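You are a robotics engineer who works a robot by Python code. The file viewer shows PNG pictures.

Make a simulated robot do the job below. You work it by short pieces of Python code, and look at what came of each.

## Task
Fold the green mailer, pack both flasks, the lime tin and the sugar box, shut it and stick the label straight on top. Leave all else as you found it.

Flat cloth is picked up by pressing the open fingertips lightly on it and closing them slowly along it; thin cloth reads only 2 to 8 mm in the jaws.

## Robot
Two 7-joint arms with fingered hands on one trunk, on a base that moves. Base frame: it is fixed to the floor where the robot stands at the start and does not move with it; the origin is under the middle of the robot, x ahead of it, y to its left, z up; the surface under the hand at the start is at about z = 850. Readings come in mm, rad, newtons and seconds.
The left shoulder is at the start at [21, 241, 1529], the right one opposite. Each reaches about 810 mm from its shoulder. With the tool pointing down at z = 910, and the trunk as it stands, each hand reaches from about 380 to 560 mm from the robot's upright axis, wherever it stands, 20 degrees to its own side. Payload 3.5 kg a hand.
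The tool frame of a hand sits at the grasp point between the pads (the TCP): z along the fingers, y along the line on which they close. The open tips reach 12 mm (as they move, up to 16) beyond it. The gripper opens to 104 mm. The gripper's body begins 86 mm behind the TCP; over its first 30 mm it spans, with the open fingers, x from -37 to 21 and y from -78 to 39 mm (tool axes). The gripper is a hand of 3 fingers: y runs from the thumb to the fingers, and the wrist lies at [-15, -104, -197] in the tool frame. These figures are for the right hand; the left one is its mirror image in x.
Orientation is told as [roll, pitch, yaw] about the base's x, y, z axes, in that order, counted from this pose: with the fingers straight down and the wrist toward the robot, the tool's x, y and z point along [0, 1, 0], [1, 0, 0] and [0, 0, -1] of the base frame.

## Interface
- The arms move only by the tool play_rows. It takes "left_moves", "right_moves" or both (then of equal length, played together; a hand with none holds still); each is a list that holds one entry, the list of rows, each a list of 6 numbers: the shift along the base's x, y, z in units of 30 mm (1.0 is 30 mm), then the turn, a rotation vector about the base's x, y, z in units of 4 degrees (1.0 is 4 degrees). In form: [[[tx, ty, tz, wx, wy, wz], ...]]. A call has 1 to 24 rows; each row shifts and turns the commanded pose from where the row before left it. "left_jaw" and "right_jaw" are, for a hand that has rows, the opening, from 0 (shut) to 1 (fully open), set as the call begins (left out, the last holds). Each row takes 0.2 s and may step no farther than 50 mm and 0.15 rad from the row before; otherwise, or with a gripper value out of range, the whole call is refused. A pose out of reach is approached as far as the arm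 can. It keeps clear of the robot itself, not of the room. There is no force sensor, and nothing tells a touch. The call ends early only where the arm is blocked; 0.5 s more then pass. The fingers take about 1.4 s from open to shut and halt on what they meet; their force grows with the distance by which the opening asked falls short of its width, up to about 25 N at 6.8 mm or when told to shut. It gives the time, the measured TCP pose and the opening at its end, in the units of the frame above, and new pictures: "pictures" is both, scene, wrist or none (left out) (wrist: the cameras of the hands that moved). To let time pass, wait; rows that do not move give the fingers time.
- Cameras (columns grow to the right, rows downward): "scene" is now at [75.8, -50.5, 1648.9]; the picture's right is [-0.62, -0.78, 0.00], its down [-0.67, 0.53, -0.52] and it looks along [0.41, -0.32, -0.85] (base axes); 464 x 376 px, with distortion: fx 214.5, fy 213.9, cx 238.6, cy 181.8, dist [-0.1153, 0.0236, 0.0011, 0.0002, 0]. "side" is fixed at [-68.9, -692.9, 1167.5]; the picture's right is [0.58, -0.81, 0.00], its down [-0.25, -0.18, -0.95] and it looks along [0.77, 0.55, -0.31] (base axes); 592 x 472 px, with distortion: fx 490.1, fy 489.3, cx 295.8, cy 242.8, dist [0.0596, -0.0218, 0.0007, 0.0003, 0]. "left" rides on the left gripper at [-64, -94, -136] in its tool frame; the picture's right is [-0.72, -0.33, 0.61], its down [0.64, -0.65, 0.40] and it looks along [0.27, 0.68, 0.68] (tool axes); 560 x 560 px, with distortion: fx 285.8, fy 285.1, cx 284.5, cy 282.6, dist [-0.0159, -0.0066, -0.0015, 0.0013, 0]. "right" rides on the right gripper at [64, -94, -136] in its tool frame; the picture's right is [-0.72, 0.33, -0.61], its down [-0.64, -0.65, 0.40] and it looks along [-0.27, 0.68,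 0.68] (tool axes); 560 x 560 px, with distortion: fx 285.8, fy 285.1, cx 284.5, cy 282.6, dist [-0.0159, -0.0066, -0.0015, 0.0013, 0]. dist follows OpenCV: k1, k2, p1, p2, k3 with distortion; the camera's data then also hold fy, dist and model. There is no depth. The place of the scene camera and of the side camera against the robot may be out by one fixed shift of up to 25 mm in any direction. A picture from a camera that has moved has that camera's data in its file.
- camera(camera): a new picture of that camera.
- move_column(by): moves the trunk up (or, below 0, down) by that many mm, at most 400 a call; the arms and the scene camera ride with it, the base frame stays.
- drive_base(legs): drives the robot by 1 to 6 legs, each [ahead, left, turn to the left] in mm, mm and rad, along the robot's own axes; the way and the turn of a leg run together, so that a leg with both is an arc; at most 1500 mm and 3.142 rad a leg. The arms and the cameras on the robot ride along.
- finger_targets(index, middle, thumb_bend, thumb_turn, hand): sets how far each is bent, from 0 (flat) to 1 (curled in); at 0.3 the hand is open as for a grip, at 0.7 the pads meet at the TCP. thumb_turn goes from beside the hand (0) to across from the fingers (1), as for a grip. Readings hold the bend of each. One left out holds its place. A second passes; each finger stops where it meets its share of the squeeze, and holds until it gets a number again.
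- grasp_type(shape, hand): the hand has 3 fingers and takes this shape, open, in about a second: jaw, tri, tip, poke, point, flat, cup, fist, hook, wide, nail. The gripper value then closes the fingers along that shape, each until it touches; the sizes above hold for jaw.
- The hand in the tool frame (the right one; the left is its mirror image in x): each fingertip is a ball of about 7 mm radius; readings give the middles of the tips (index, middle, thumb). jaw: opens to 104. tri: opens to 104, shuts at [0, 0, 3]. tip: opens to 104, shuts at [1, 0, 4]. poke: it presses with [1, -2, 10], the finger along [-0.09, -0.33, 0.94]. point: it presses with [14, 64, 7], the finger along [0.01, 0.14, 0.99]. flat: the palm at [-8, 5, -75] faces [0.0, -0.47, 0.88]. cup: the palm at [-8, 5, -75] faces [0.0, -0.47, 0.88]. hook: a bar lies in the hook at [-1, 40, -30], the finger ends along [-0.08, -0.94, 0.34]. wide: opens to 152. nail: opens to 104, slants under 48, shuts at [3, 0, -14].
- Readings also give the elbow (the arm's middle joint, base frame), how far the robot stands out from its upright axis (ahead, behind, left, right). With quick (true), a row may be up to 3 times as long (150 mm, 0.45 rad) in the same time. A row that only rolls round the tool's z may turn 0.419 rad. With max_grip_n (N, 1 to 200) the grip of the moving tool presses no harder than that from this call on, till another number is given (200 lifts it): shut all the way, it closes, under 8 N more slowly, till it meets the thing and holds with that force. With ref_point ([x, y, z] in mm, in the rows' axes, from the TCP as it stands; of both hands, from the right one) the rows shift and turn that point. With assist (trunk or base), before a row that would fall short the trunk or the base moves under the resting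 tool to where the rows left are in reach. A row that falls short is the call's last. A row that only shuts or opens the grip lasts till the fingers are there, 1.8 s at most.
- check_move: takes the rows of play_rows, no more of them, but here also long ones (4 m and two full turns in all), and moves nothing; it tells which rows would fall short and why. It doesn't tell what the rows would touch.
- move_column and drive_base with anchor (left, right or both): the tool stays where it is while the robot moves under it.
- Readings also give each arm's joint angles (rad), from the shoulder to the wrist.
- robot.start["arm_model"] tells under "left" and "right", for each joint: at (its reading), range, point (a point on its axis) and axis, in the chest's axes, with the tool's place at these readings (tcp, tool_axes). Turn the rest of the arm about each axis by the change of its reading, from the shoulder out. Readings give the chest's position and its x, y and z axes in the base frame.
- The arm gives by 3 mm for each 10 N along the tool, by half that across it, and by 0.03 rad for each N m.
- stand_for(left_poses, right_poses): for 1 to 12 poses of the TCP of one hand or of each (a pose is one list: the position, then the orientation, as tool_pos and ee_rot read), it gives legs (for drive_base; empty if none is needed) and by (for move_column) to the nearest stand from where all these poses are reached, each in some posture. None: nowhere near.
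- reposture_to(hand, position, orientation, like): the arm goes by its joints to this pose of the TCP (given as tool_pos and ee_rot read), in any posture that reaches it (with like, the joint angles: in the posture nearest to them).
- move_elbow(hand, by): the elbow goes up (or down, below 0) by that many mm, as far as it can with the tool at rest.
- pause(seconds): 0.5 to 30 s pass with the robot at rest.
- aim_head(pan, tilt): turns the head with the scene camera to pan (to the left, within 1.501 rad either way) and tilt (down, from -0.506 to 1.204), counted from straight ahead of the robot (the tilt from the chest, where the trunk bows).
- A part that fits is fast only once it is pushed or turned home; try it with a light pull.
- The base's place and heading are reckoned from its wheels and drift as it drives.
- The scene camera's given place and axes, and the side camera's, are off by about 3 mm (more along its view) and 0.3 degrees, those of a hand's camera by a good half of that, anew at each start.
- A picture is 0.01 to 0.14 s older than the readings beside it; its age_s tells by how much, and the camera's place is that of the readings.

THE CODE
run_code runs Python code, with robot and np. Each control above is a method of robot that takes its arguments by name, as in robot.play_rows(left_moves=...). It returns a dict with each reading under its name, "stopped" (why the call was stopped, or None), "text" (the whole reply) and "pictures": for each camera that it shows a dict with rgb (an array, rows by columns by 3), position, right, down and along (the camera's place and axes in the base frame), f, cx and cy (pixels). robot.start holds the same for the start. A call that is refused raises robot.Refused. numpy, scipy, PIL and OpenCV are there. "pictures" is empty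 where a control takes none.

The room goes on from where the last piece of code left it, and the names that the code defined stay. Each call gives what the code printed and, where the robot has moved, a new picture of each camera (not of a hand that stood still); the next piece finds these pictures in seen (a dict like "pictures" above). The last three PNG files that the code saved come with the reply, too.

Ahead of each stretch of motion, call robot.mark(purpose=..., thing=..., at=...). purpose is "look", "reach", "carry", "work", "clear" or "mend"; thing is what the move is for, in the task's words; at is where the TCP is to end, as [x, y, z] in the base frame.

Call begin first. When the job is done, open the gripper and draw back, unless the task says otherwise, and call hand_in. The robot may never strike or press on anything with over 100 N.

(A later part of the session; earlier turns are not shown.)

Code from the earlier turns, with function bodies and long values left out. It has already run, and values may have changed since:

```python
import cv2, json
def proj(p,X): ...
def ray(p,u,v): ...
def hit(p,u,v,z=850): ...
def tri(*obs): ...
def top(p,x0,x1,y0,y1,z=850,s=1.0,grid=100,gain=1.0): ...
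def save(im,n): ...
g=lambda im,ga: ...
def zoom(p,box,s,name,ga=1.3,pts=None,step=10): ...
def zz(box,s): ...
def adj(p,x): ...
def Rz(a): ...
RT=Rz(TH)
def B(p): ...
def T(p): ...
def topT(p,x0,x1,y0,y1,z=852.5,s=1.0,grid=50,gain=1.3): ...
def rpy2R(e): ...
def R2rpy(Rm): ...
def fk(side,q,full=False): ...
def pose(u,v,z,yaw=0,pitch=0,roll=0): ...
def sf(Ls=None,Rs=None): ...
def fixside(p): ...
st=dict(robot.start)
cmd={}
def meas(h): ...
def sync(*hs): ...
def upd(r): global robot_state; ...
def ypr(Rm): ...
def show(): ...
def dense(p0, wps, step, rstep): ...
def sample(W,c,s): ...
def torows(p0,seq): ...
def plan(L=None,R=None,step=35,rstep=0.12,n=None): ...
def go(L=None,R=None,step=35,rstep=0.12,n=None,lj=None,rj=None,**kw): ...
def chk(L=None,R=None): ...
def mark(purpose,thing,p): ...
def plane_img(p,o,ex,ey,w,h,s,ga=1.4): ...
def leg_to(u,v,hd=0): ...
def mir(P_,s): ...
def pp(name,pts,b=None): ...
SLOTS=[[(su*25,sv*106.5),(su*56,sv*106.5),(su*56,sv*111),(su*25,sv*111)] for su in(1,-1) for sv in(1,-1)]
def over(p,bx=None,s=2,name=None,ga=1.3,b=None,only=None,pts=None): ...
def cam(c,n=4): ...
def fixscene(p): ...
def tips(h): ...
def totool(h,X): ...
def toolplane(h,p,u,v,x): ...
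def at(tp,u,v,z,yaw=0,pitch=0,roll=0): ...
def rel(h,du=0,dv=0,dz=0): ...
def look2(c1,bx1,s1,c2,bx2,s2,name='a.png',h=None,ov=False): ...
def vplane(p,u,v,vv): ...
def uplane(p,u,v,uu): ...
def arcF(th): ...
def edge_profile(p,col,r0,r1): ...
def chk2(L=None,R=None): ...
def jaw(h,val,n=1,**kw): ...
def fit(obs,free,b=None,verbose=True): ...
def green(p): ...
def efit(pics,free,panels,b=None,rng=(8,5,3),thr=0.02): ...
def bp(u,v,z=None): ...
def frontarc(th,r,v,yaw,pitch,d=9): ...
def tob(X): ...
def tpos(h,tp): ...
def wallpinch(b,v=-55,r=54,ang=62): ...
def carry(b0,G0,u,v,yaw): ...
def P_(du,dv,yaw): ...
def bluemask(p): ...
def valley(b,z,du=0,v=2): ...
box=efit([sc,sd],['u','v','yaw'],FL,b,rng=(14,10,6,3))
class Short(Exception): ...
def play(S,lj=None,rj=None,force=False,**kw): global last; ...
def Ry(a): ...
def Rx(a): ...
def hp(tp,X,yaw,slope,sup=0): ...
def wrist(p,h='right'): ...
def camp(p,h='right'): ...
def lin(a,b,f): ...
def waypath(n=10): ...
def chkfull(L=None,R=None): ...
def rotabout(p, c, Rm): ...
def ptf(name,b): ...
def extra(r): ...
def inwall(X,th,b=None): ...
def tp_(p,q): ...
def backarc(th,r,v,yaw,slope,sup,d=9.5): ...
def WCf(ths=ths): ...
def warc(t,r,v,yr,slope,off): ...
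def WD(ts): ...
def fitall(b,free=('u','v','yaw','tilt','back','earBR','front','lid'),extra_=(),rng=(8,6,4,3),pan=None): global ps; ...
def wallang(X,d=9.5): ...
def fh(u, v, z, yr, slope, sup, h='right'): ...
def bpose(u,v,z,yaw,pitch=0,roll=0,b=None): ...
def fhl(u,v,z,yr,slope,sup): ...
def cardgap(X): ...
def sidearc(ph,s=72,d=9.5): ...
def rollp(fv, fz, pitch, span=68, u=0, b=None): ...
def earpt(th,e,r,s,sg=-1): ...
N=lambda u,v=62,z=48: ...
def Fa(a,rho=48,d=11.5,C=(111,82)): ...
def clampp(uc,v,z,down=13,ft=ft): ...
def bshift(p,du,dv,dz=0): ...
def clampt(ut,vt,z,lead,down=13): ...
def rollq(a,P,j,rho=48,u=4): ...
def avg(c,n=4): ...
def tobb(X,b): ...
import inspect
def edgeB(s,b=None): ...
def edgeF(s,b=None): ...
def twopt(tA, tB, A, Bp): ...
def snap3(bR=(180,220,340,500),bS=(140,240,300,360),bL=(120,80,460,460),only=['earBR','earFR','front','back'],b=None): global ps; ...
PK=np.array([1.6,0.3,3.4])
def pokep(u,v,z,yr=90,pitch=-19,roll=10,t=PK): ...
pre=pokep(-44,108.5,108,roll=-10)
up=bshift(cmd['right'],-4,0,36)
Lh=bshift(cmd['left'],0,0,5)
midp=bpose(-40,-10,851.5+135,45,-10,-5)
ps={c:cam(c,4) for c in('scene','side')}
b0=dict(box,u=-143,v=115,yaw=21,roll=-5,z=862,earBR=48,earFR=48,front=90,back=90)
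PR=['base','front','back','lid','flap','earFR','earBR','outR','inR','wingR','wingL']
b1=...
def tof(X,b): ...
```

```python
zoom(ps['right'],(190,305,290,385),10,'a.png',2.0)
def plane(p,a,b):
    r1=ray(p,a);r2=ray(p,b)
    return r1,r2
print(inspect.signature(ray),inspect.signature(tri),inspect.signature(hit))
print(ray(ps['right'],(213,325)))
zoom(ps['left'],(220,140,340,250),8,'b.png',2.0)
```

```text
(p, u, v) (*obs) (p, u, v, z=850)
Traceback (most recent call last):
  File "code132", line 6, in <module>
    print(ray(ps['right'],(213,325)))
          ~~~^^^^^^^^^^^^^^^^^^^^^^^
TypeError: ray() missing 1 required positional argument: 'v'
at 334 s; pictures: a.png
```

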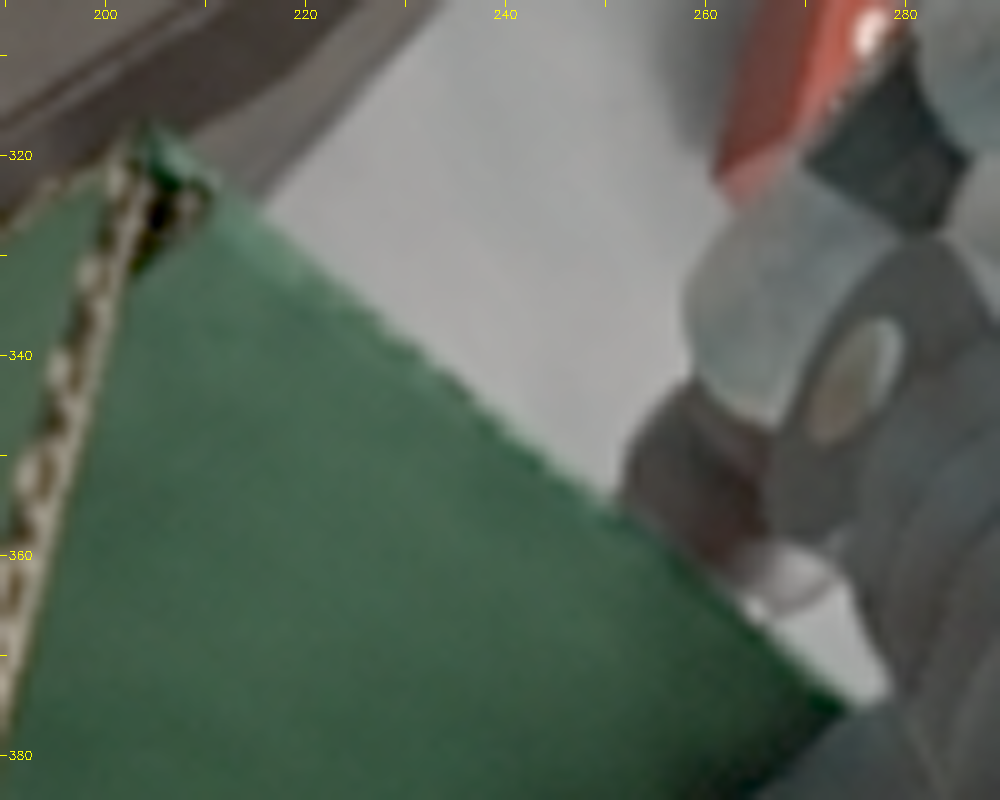

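```python
def splane(p,a,b):
    r1=np.array(ray(p,*a)).reshape(-1)[-3:];r2=np.array(ray(p,*b)).reshape(-1)[-3:]
    n=RT.T@np.cross(r1,r2);n/=np.linalg.norm(n);return n,n@T(p['position'])
def line2(P1,P2,near):
    d=np.cross(P1[0],P2[0]);d/=np.linalg.norm(d)
    return np.linalg.solve(np.array([P1[0],P2[0],d]),[P1[1],P2[1],d@near]),d
ti=tips('right')[0]
X,d=line2(splane(ps['right'],(216,325.5),(272,374)),splane(ps['left'],(311,153.5),(233,237)),ti)
print(X.round(1),d.round(3),ti.round(1),tobb(X,box).round(1),tobb(ti,box).round(1), tobb(tp_(cmd['right'],PK),box).round(1))
```

```text
[-225.8  203.   938.1] [-0.956 -0.292  0.011] [-226.7  206.6  956.7] [-45.9 105.5  86.6] [-45.9 109.1 105.2] [-44.  108.5 108. ]
at 334 s; pictures: none, as the robot has not moved
```

```python
p0=ps
c0=cmd['right']
q=bshift(c0,0,-2.5,-23)
mark('work','green mailer left inner wall top',q)
play({'right':[bshift(c0,0,-2.5,-8),bshift(c0,0,-2.5,-14),bshift(c0,0,-2.5,-19),q,q]})
show()
ps={c:cam(c,4) for c in('scene','side')}
for c in ('left','right'): ps[c]=cam(c,3)
save(np.hstack([zoom(p['left'],(230,130,350,250),5,None,1.9) for p in(p0,ps)]),'a.png')
save(np.hstack([zoom(p['right'],(170,280,290,460),5,None,2.2) for p in(p0,ps)]),'b.png')
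for h in('left','right'): print(h,[tobb(t,box).round(1).tolist() for t in tips(h)])
```

```text
left T [-182.   224.4  868.2] ypr [-76.3 -14.9   0.2] err [0.2 2.2 0.7] 0.2 w 15.1 jaw [0.66, 0.66, 0.69, 1.0] 
    tips [[-183.4, 208.9, 870.8], [-167.9, 213.9, 870.1], [-183.8, 227.4, 865.6]] elbow [-425.  522. 1109.] q [0.288, 0.916, -0.75, 1.82, 1.627, -0.754, -1.108]
right T [-222.7  203.9  945.1] ypr [103.6 -19.4 -10.4] err [0.1 1.1 5.3] 0.6 w 0.0 poke [0.71, 0.93, 1.0, 1.0] 
    tips [[-224.5, 202.9, 942.6], [-218.2, 186.2, 989.2], [-231.9, 185.4, 980.7]] elbow [-279. -231. 1084.] q [0.819, 0.232, -1.339, 1.738, 1.131, -0.731, -0.613]
t 335.4 chest [-512.3   52.5 1297.7] out [389.0, 240.0, 545.0, 341.0]
left [[-3.3, 101.0, 19.3], [12.9, 102.3, 18.6], [0.7, 119.1, 14.1]]
right [[-44.7, 105.0, 91.1], [-42.6, 87.3, 137.7], [-56.1, 89.8, 129.2]]
at 335 s; pictures: scene, right, side, a.png, b.png
```

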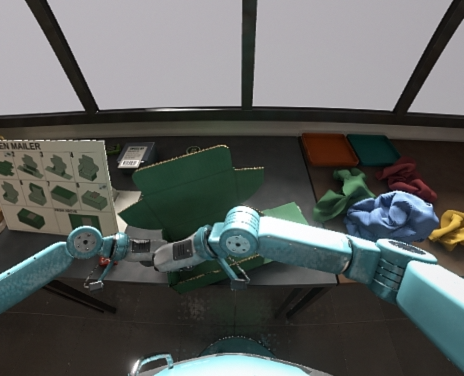

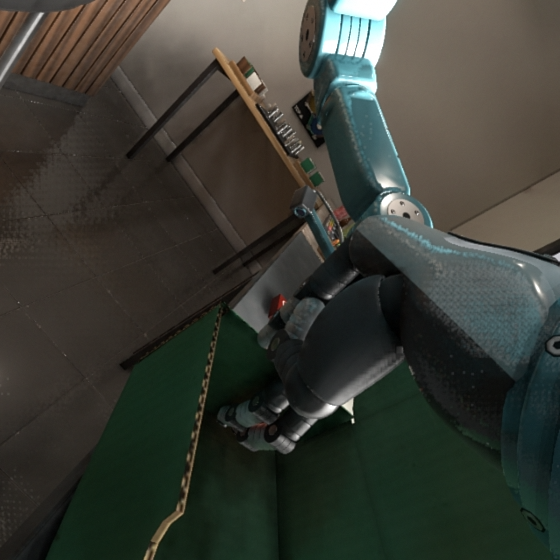

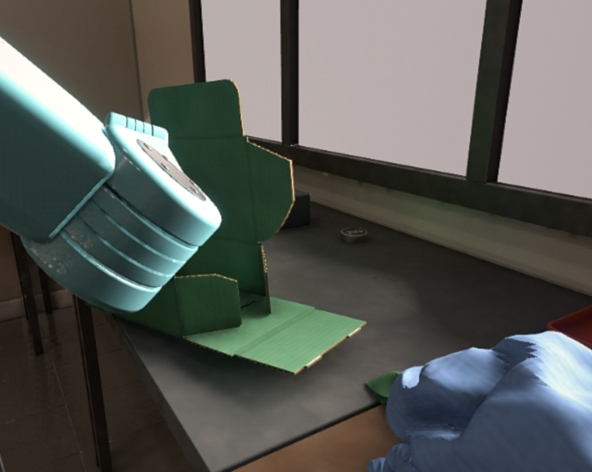

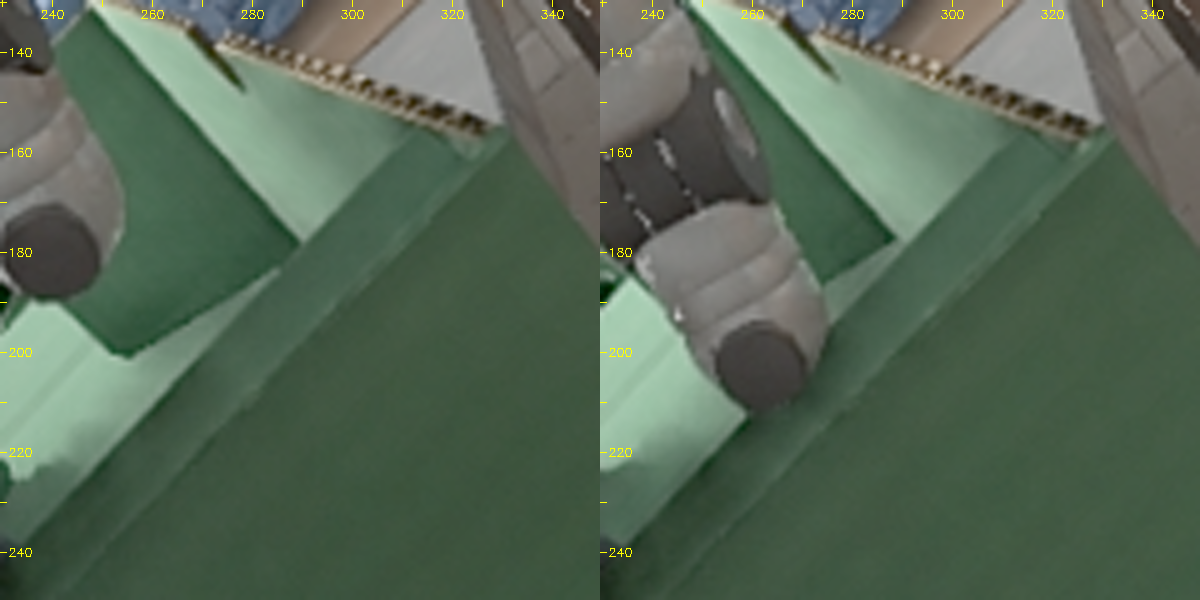

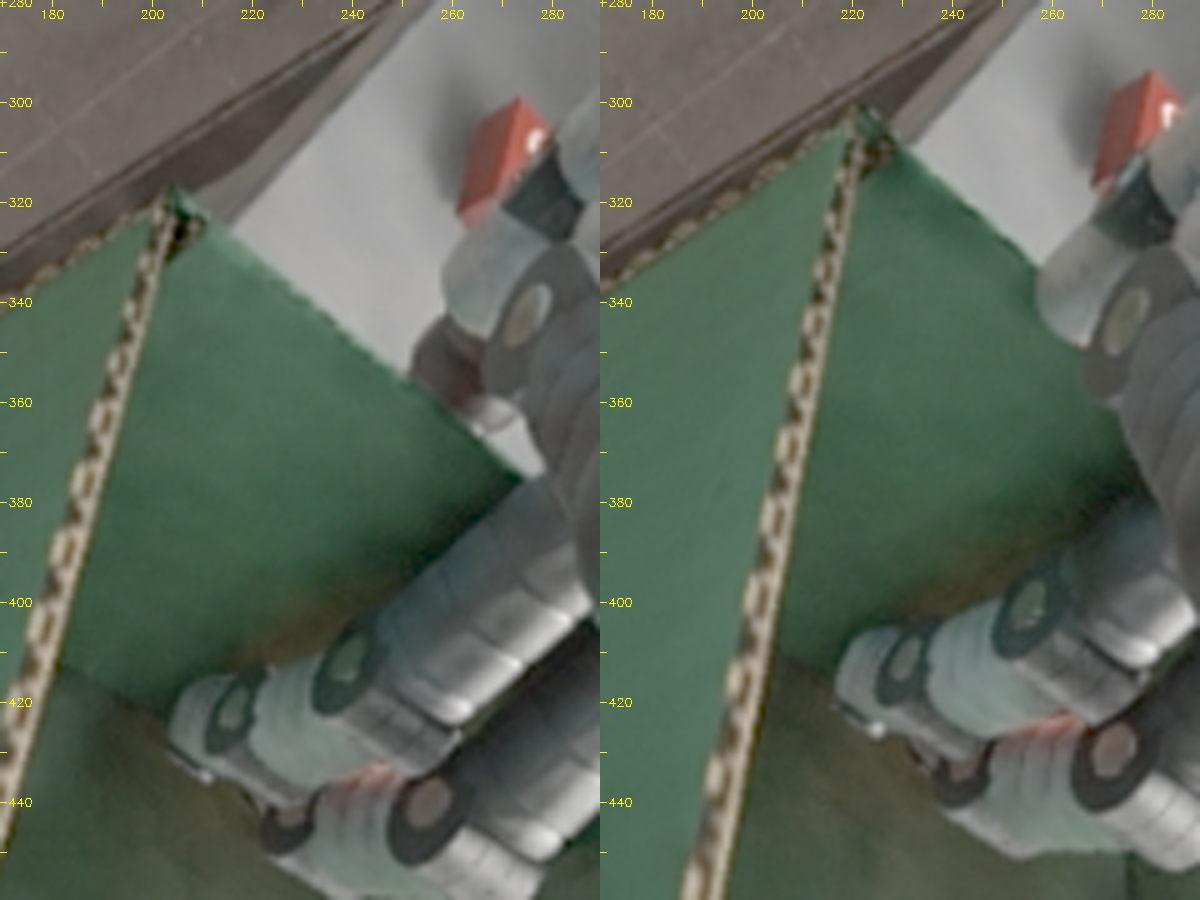

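```python
p0=ps
jaw('left',0.0,n=1,max_grip_n=10)
p1={c:cam(c,3) for c in ('left','right')}
q=bshift(cmd['right'],0,0,-4)
play({'right':[q,q]})
show()
ps={c:cam(c,4) for c in('scene','side')}
for c in ('left','right'): ps[c]=cam(c,3)
save(np.hstack([zoom(p['left'],(260,135,340,235),5,None,1.9) for p in(p0,p1,ps)]),'a.png')
save(np.hstack([zoom(p['right'],(190,280,270,440),5,None,2.2) for p in(p0,p1,ps)]),'b.png')
for h in('left','right'): print(h,[tobb(t,box).round(1).tolist() for t in tips(h)])
```

```text
left T [-183.2  224.1  868.4] ypr [-76.3 -15.    0.3] err [-1.   1.9  0.9] 0.3 w 13.6 jaw [0.66, 0.65, 0.73, 1.0] 
    tips [[-184.8, 207.6, 869.4], [-168.5, 212.2, 870.6], [-183.8, 228.3, 864.9]] elbow [-425.  522. 1109.] q [0.288, 0.916, -0.749, 1.82, 1.625, -0.754, -1.108]
right T [-222.9  204.4  942.9] ypr [103.7 -19.9 -10.3] err [-0.1  1.6  7.1] 0.9 w 0.0 poke [0.7, 0.93, 1.0, 1.0] 
    tips [[-224.3, 206.3, 939.8], [-218.2, 186.3, 986.9], [-232.0, 185.6, 978.4]] elbow [-283. -228. 1086.] q [0.817, 0.234, -1.339, 1.735, 1.145, -0.723, -0.623]
t 337.0 chest [-513.    51.8 1299.1] out [388.0, 240.0, 545.0, 342.0]
left [[-5.0, 100.1, 17.9], [11.9, 100.7, 19.1], [0.9, 120.0, 13.4]]
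right [[-43.7, 108.3, 88.3], [-42.5, 87.4, 135.4], [-56.1, 90.0, 126.9]]
at 337 s; pictures: scene, side, a.png, b.png
```

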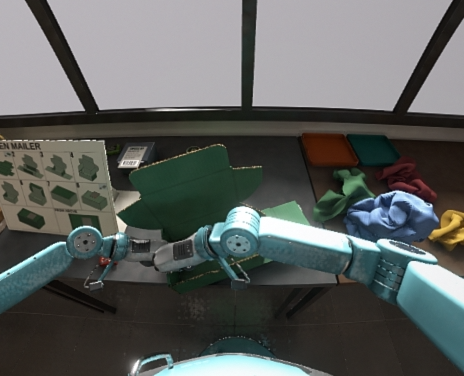

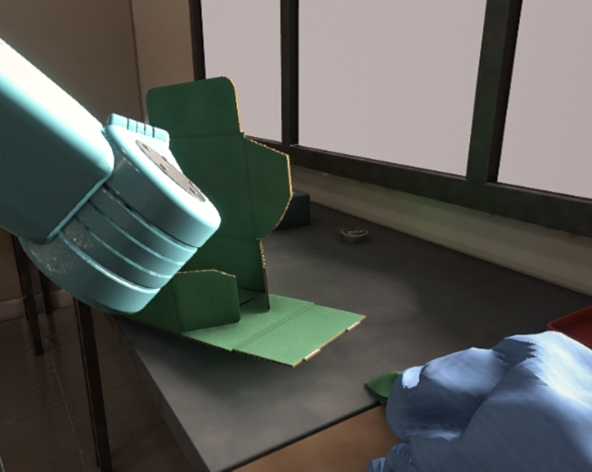

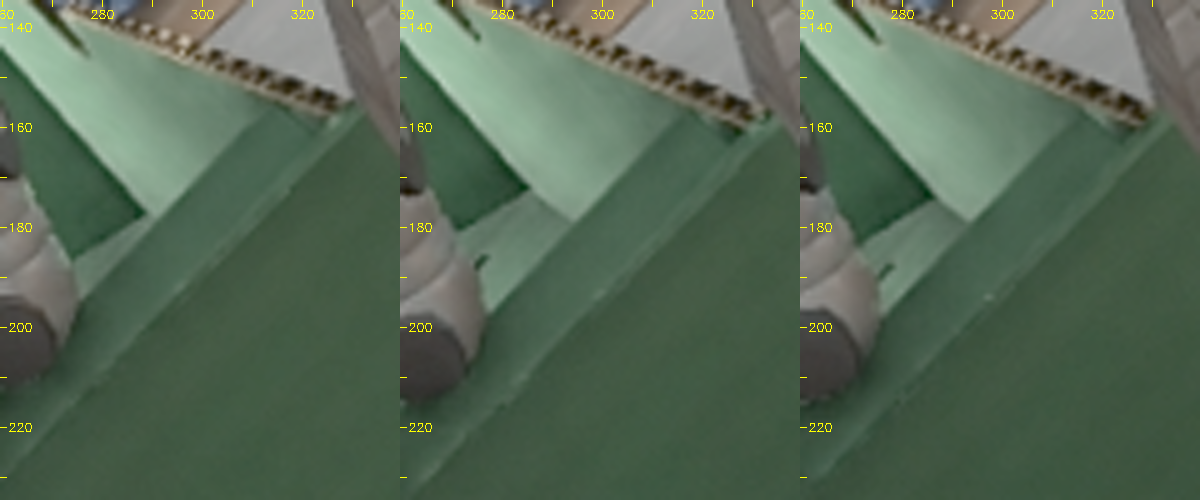

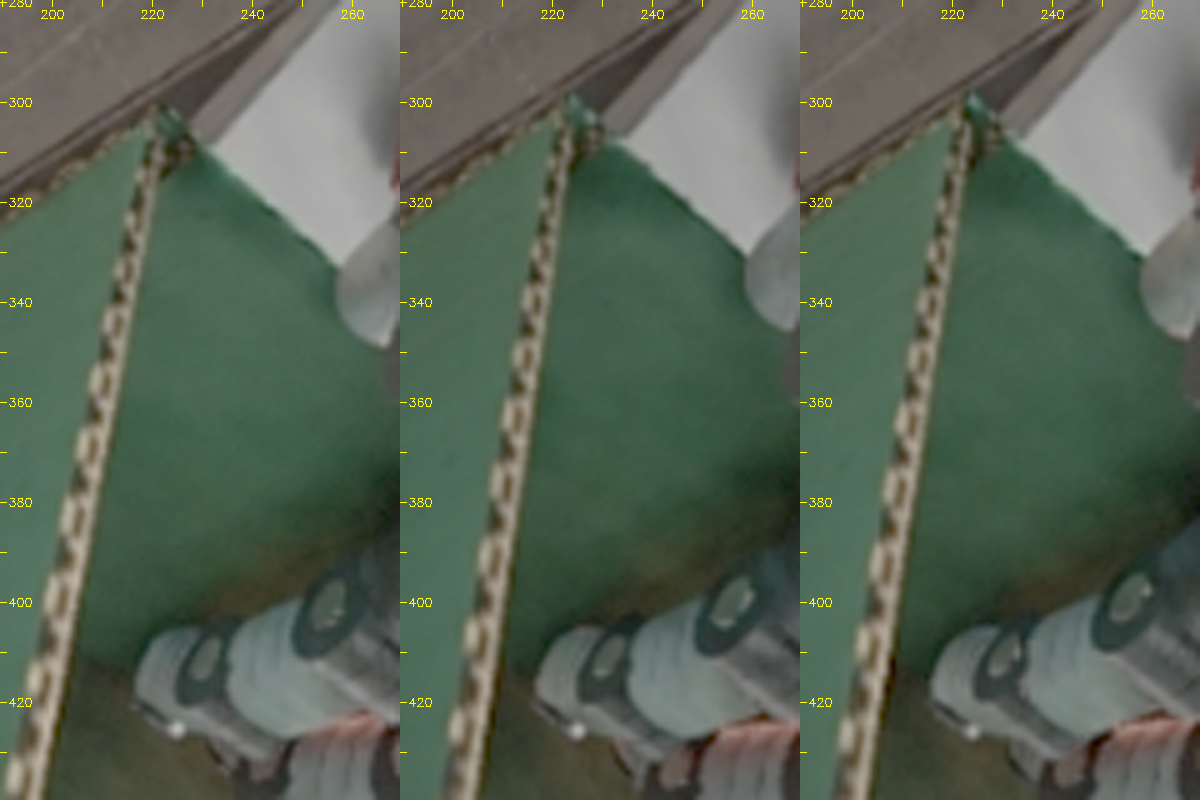

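```python
print([k for k in st.keys()]);print([k for k in robot.start.keys()])
print(robot.start.get('text','')[:1500])
pr=cam('right',8)
im=pr['rgb'][380:470,180:300].astype(float);lo,hi=np.percentile(im,1),np.percentile(im,80)
save(cv2.resize(np.clip((im-lo)/(hi-lo)*255,0,255).astype(np.uint8),None,fx=9,fy=9,interpolation=cv2.INTER_CUBIC),'a.png')
pl=cam('left',8)
zoom(pl,(300,140,350,185),20,'b.png',2.0)
```

```text
['stopped', 'text', 't', 'left_tool_pos', 'left_ee_rot', 'left_width', 'left_shape', 'left_bend', 'left_fingertips', 'left_joint angles', 'left_elbow', 'right_tool_pos', 'right_ee_rot', 'right_width', 'right_shape', 'right_bend', 'right_fingertips', 'right_joint angles', 'right_elbow', 'trunk travel left (down, up)', 'robot x, y, heading', 'stands out', 'chest position', 'chest axes', 'head pan, tilt', 'pictures', 'arm_model', "left joints allow a turn about the tool's z of", "right joints allow a turn about the tool's z of", 'right hand out of reach, approached as far as the arm can']
['stopped', 'text', 't', 'left_tool_pos', 'left_ee_rot', 'left_width', 'left_shape', 'left_bend', 'left_fingertips', 'left_joint angles', 'left_elbow', 'right_tool_pos', 'right_ee_rot', 'right_width', 'right_shape', 'right_bend', 'right_fingertips', 'right_joint angles', 'right_elbow', 'trunk travel left (down, up)', 'robot x, y, heading', 'stands out', 'chest position', 'chest axes', 'head pan, tilt', 'pictures', 'arm_model']
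t: 0.0
left_tool_pos: [278.1, -55.4, 1058.9]
left_ee_rot: [-0.001, -0.001, 0.001]
left_width: 103.7
left_shape: jaw
left_bend: [0.3, 0.3, 0.3, 0.97]
left_fingertips: [[-5.7, 57.7, 3.4], [10.9, 58.8, 3.8], [-0.2, -59.1, 2.0]]
left_joint angles: [0.229, 0.049, -1.281, 1.731, -0.389, -1.559, 1.264]
left_elbow: [98.4, 228.0, 1235.2]
right_tool_pos: [391.2, -417.0, 1009.1]
right_ee_rot: [-0.001, 0.0, -0.001]
right_width: 103.7
right_shape: jaw
right_bend: [0.3, 0.3, 0.3, 0.97]
right_fingertips: [[6.1, 57.9, 2.6], [-10.2, 59.5, 4.5], [-0.2, -59.5, 1.8]]
right_joint angles: [-0.117, 0.476, 0.124, 1.522, 0.597, -0.826, -0.18]
right_elbow: [15.6, -382.3, 1257.4]
trunk travel left (down, up): [-623.0, 131.0]
robot x, y, heading: [1.5, 1.6, 0.001]
stands out: [468.0, 240.0, 302.0, 473.0]
chest position: [1.4, 0.1, 1529.0]
chest axes: [[1.0, 0.0, -0.0037], [0.0, 1.0, 0.0], [0.0037, 0.0, 1.0]]
head pan, tilt: [-0.668, 1.019]
at 337 s; pictures: a.png, b.png
```

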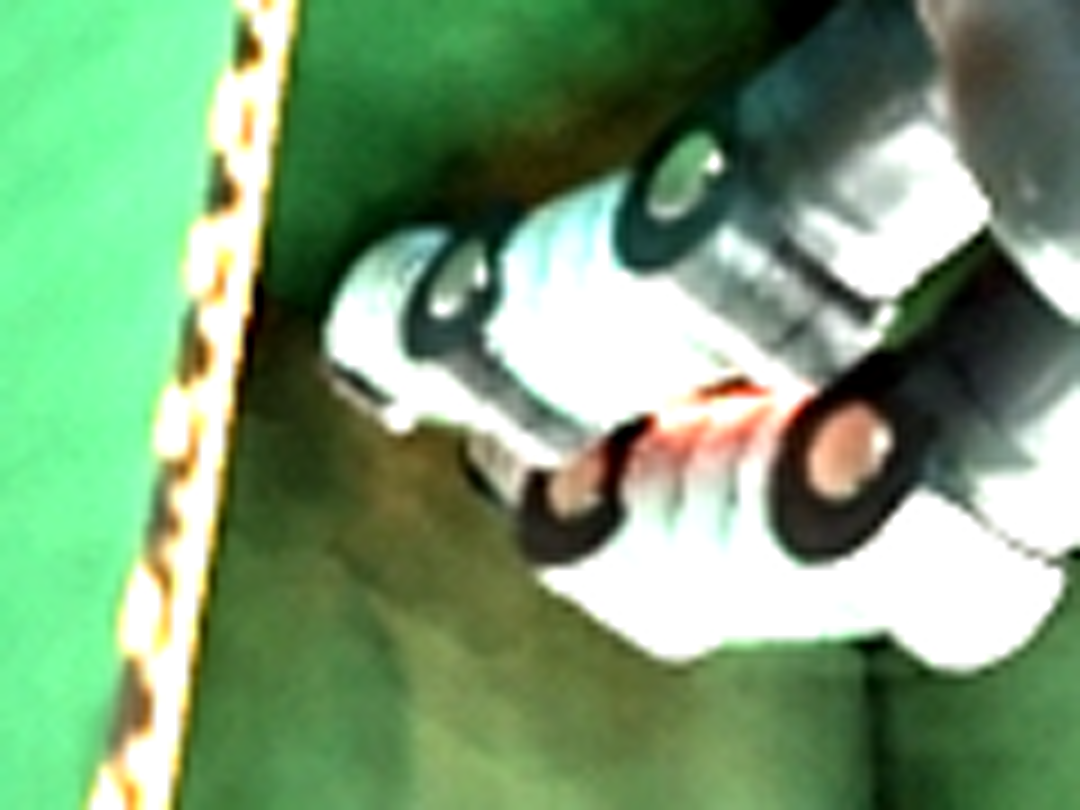

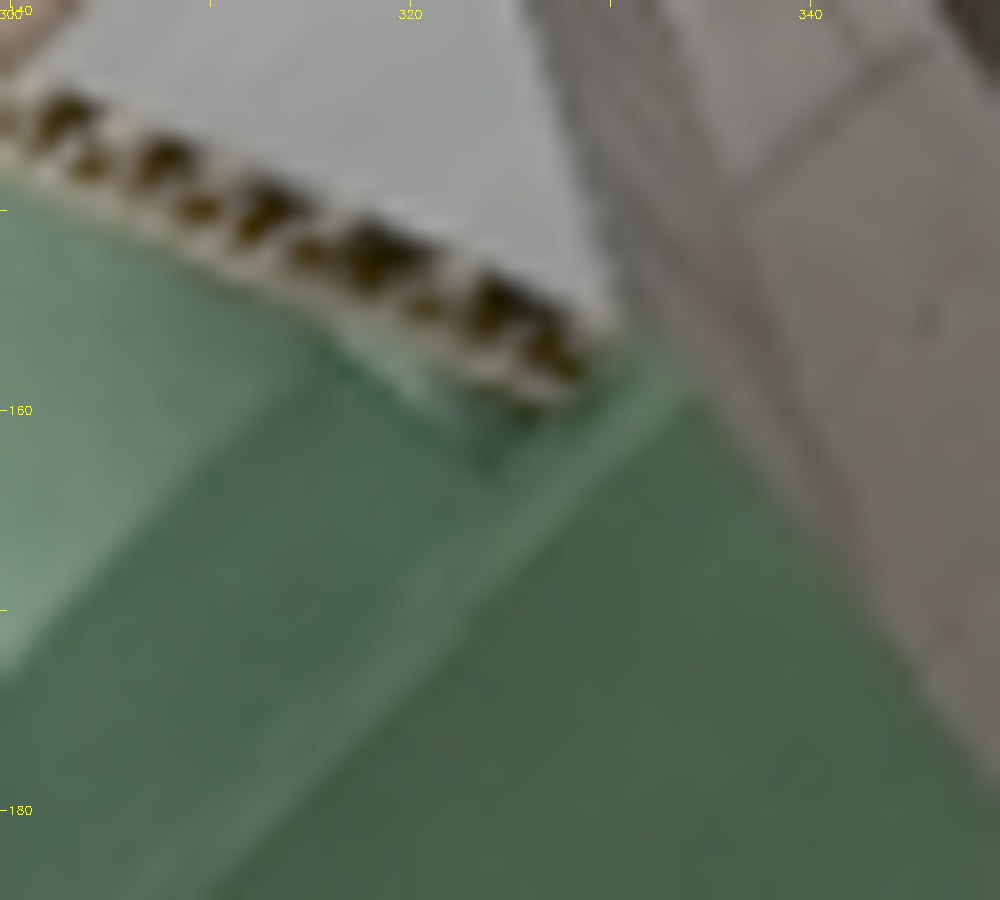

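```python
c=tp_(cmd['right'],PK)
W=[bshift(rotabout(cmd['right'],c,Rz(np.radians(a))),0,0,dz) for a,dz in((8,5),(16,6),(24,6),(30,6))]
print(chkfull(R=W),tobb(camp(W[-1]),box).round(),tobb(wrist(W[-1]),box).round())
mark('look','green mailer left tabs',W[-1])
play({'right':W})
show()
ps={c:cam(c,4) for c in('scene','side')}
for c in ('left','right'): ps[c]=cam(c,6)
zoom(ps['right'],(120,280,320,480),5,'a.png',2.4)
zoom(ps['left'],(260,135,350,235),8,'b.png',2.0)
```

```text
every row is in reach [-53. -50. 176.] [ 22. -45. 242.]
left T [-181.2  222.7  867.9] ypr [-76.3 -14.9   0.2] err [1.  0.6 0.4] 0.2 w 13.6 jaw [0.65, 0.65, 0.73, 1.0] 
    tips [[-182.9, 206.2, 868.8], [-167.1, 210.7, 868.8], [-181.8, 226.9, 864.4]] elbow [-425.  522. 1109.] q [0.29, 0.915, -0.75, 1.822, 1.621, -0.754, -1.101]
right T [-221.4  204.5  945.3] ypr [133.7 -19.5 -10.5] err [0.9 0.9 3.5] 0.8 w 0.0 poke [0.71, 0.93, 1.0, 1.0] 
    tips [[-223.5, 204.0, 941.8], [-208.7, 191.3, 989.4], [-220.2, 183.8, 980.8]] elbow [-253. -176. 1112.] q [0.949, 0.059, -1.302, 1.325, 1.77, -1.096, -1.429]
t 338.2 chest [-512.6   52.9 1299.6] out [472.0, 240.0, 545.0, 302.0]
at 338 s; pictures: scene, right, side, a.png, b.png
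```

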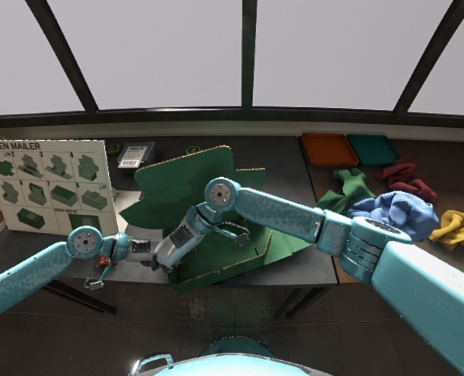

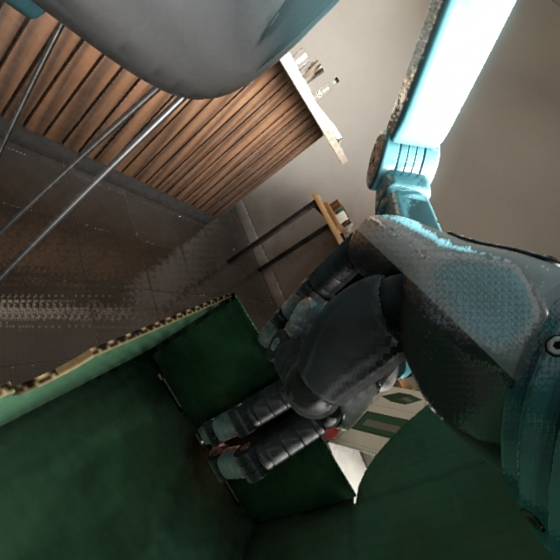

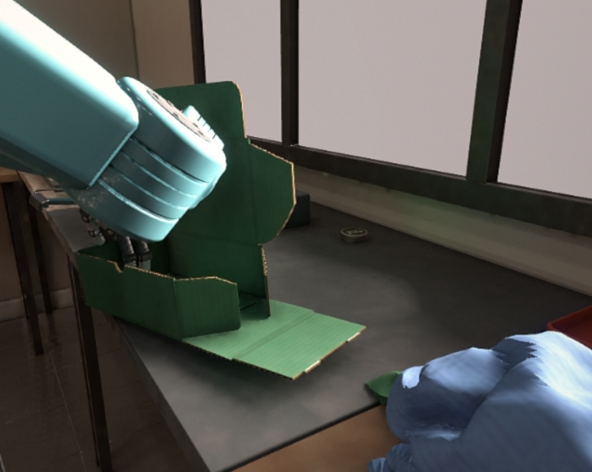

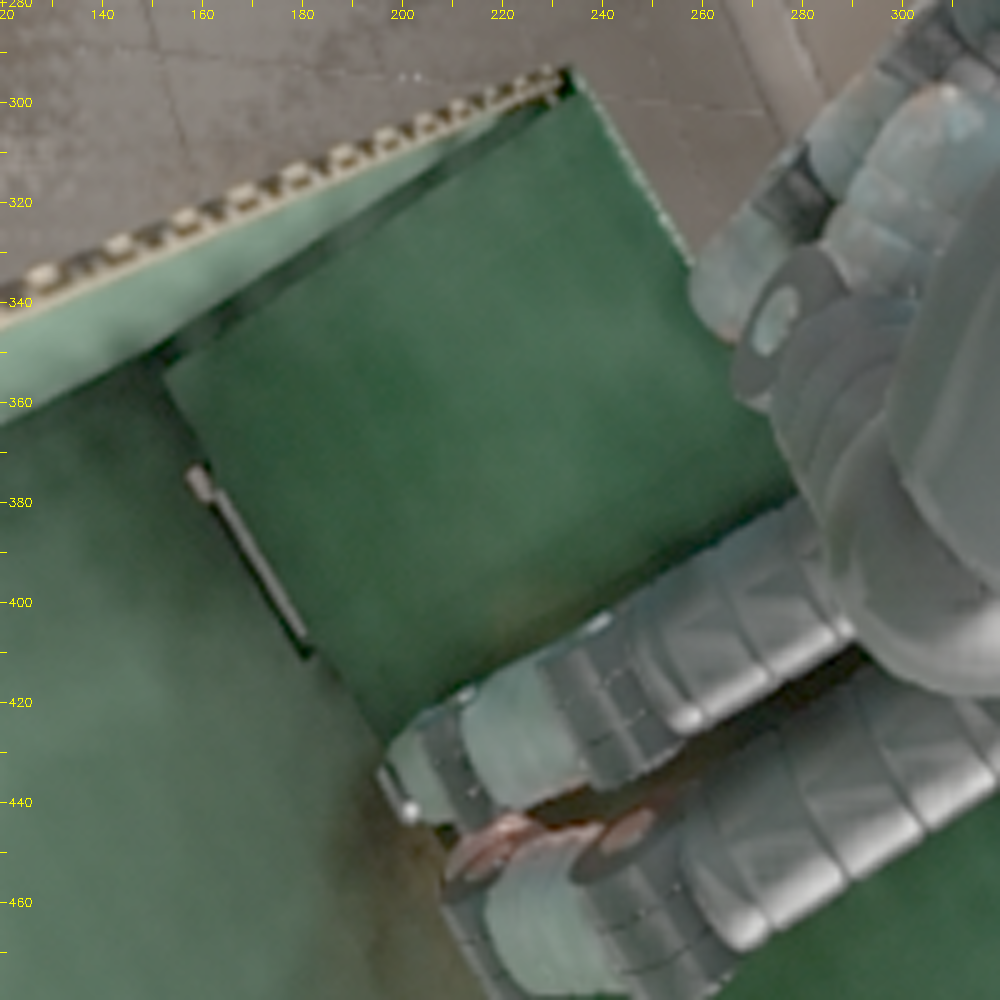

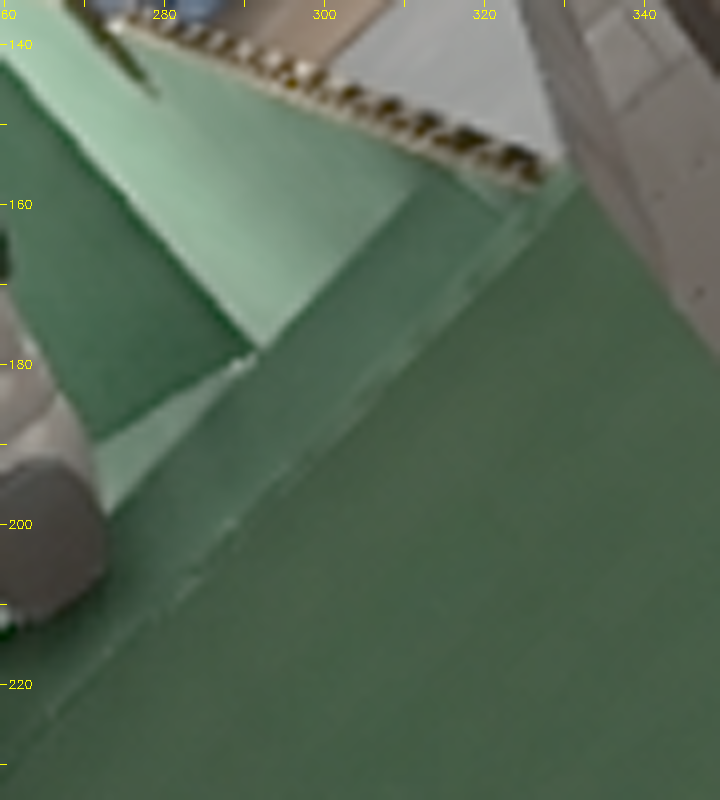

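```python
print(SLOTS)
pr=cam('right',12)
im=pr['rgb'][345:425,140:200].astype(float)
im=np.clip((im/ np.percentile(im,99.5)),0,1)**0.6*255
a=cv2.resize(im.astype(np.uint8),None,fx=14,fy=14,interpolation=cv2.INTER_LANCZOS4)
im=pr['rgb'][455:535,205:265].astype(float)
im=np.clip((im/ np.percentile(im,80)),0,1)**0.6*255
b=cv2.resize(im.astype(np.uint8),None,fx=14,fy=14,interpolation=cv2.INTER_LANCZOS4)
save(np.hstack([a,b]),'a.png')
```

```text
[[(25, 106.5), (56, 106.5), (56, 111), (25, 111)], [(25, -106.5), (56, -106.5), (56, -111), (25, -111)], [(-25, 106.5), (-56, 106.5), (-56, 111), (-25, 111)], [(-25, -106.5), (-56, -106.5), (-56, -111), (-25, -111)]]
at 338 s; pictures: a.png
```

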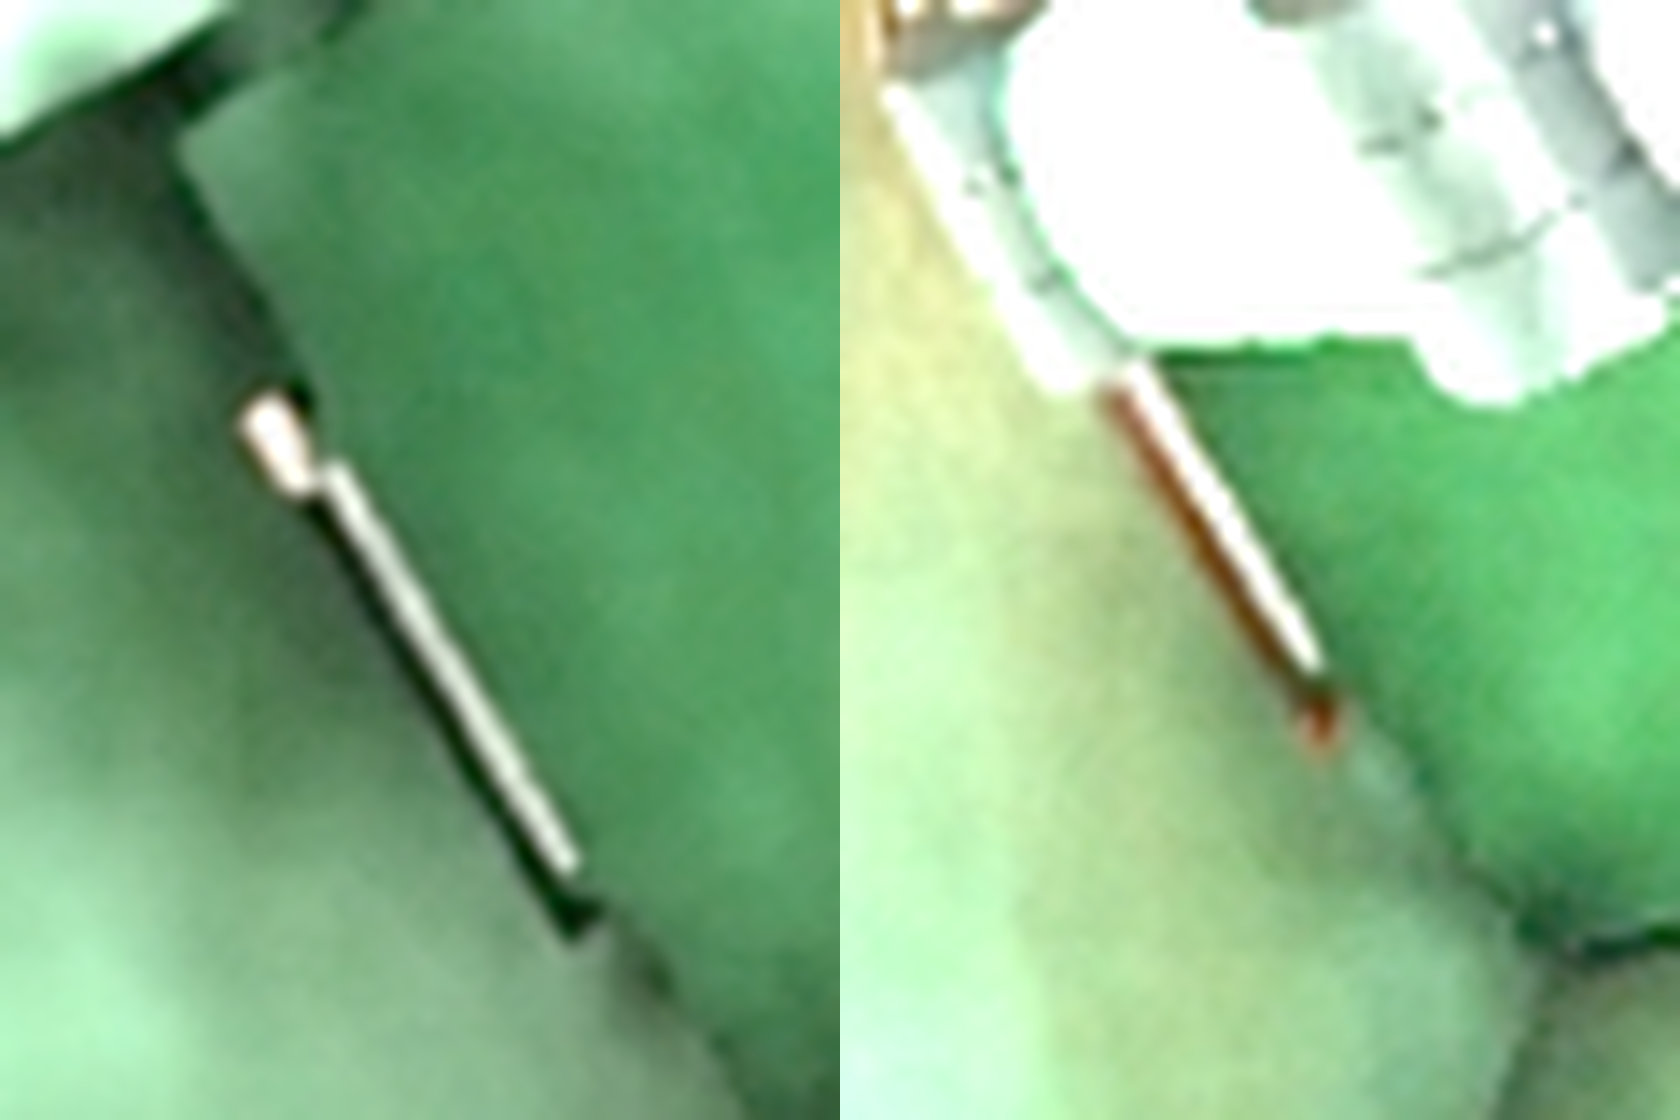

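```python
def tabs(pr,b=None,name=None,s=14,side=1,w=(30,40)):
    out=[]
    for u in(-40,40):
        c=proj(pr,B(np.atleast_2d(pp('base',[u,side*108.8],b))))[0].round().astype(int)
        x0,y0=max(c[0]-w[0],0),max(c[1]-w[1],0)
        im=pr['rgb'][y0:y0+2*w[1],x0:x0+2*w[0]].astype(float)
        if im.shape[:2]!=(2*w[1],2*w[0]): im=np.pad(im,((0,2*w[1]-im.shape[0]),(0,2*w[0]-im.shape[1]),(0,0)))
        im=np.clip(im/(2.2*np.median(im[...,1])+1),0,1)**0.7*255
        out.append(cv2.resize(im.astype(np.uint8),None,fx=s,fy=s,interpolation=cv2.INTER_LANCZOS4))
    o=np.hstack(out)
    if name: save(o,name)
    return o
cp=tips('left').mean(0);cp=np.array([*bp(2,110),851.5+16])
Rb=Rz(np.radians(box['yaw']))
L1=bshift(rotabout(cmd['left'],cp,Rb@Rx(8)@Rb.T),0,0,1)
print(ypr(L1[1]))
R1=bshift(cmd['right'],0,0,10);R2=bshift(R1,0,-3,2)
mark('work','green mailer left inner wall top',R2)
play({'right':[R1,R2,R2,R2],'left':[cmd['left']]+plan(L=L1,n=3)['left']})
show()
ps={c:cam(c,4) for c in('scene','side')}
for c in ('left','right'): ps[c]=cam(c,8)
b0=dict(b1,roll=-1,z=854,yaw=16,u=-151)
b1=efit([ps['scene'],ps['side']],['u','v','yaw','roll','z','back','lid'],PR,b0,rng=(12,8,6,4,3,2))
b1=efit([ps['scene'],ps['side'],ps['right'],ps['left']],['u','v','yaw','roll','z','back','lid','front','earBR','earFR'],PR,b1,rng=(5,4,3,2))
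tabs(ps['right'],b1,'a.png')
zoom(ps['left'],(220,120,400,280),6,'b.png',2.0)
over(ps['right'],(120,260,380,540),4,'c.png',2.2,b=b1,only=['base','front','inL'],pts=tips('right')[:1])
```

```text
[-7.62344891e+01 -7.00000000e+00  6.36110936e-15]
left T [-181.7  221.1  868.9] ypr [-76.   -7.    0.1] err [ 0.5 -1.  -0.1] 0.3 w 13.5 jaw [0.65, 0.65, 0.73, 1.0] 
    tips [[-185.3, 204.3, 868.9], [-167.4, 209.2, 867.7], [-182.4, 225.8, 866.0]] elbow [-416.  519. 1112.] q [0.372, 0.909, -0.819, 1.885, 1.386, -0.824, -0.838]
right T [-221.5  200.2  951. ] ypr [133.8 -19.2 -10.4] err [ 0.1 -0.5 -2.8] 0.4 w 0.0 poke [0.71, 0.93, 1.0, 1.0] 
    tips [[-223.6, 199.6, 947.5], [-208.8, 187.2, 995.2], [-220.3, 179.7, 986.7]] elbow [-251. -181. 1112.] q [0.96, 0.072, -1.299, 1.353, 1.765, -1.107, -1.401]
t 339.5 chest [-512.3   53.2 1299.5] out [473.0, 240.0, 543.0, 303.0]
{'u': np.float64(-148.6), 'v': np.float64(109.5), 'yaw': np.float64(17.4), 'roll': np.float64(-0.2), 'z': np.float64(851.3), 'back': np.float64(90.4), 'lid': np.float64(0.4)} n [293, 270] med 0.39
{'u': np.float64(-148.2), 'v': np.float64(109.4), 'yaw': np.float64(16.9), 'roll': np.float64(-0.5), 'z': np.float64(851.1), 'back': np.float64(90.7), 'lid': np.float64(0.1), 'front': np.float64(88.5), 'earBR': np.float64(45.1), 'earFR': np.float64(49.4)} n [295, 270, 40, 125] med 0.48
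at 339 s; pictures: scene, right, left, side, a.png, b.png, c.png
```

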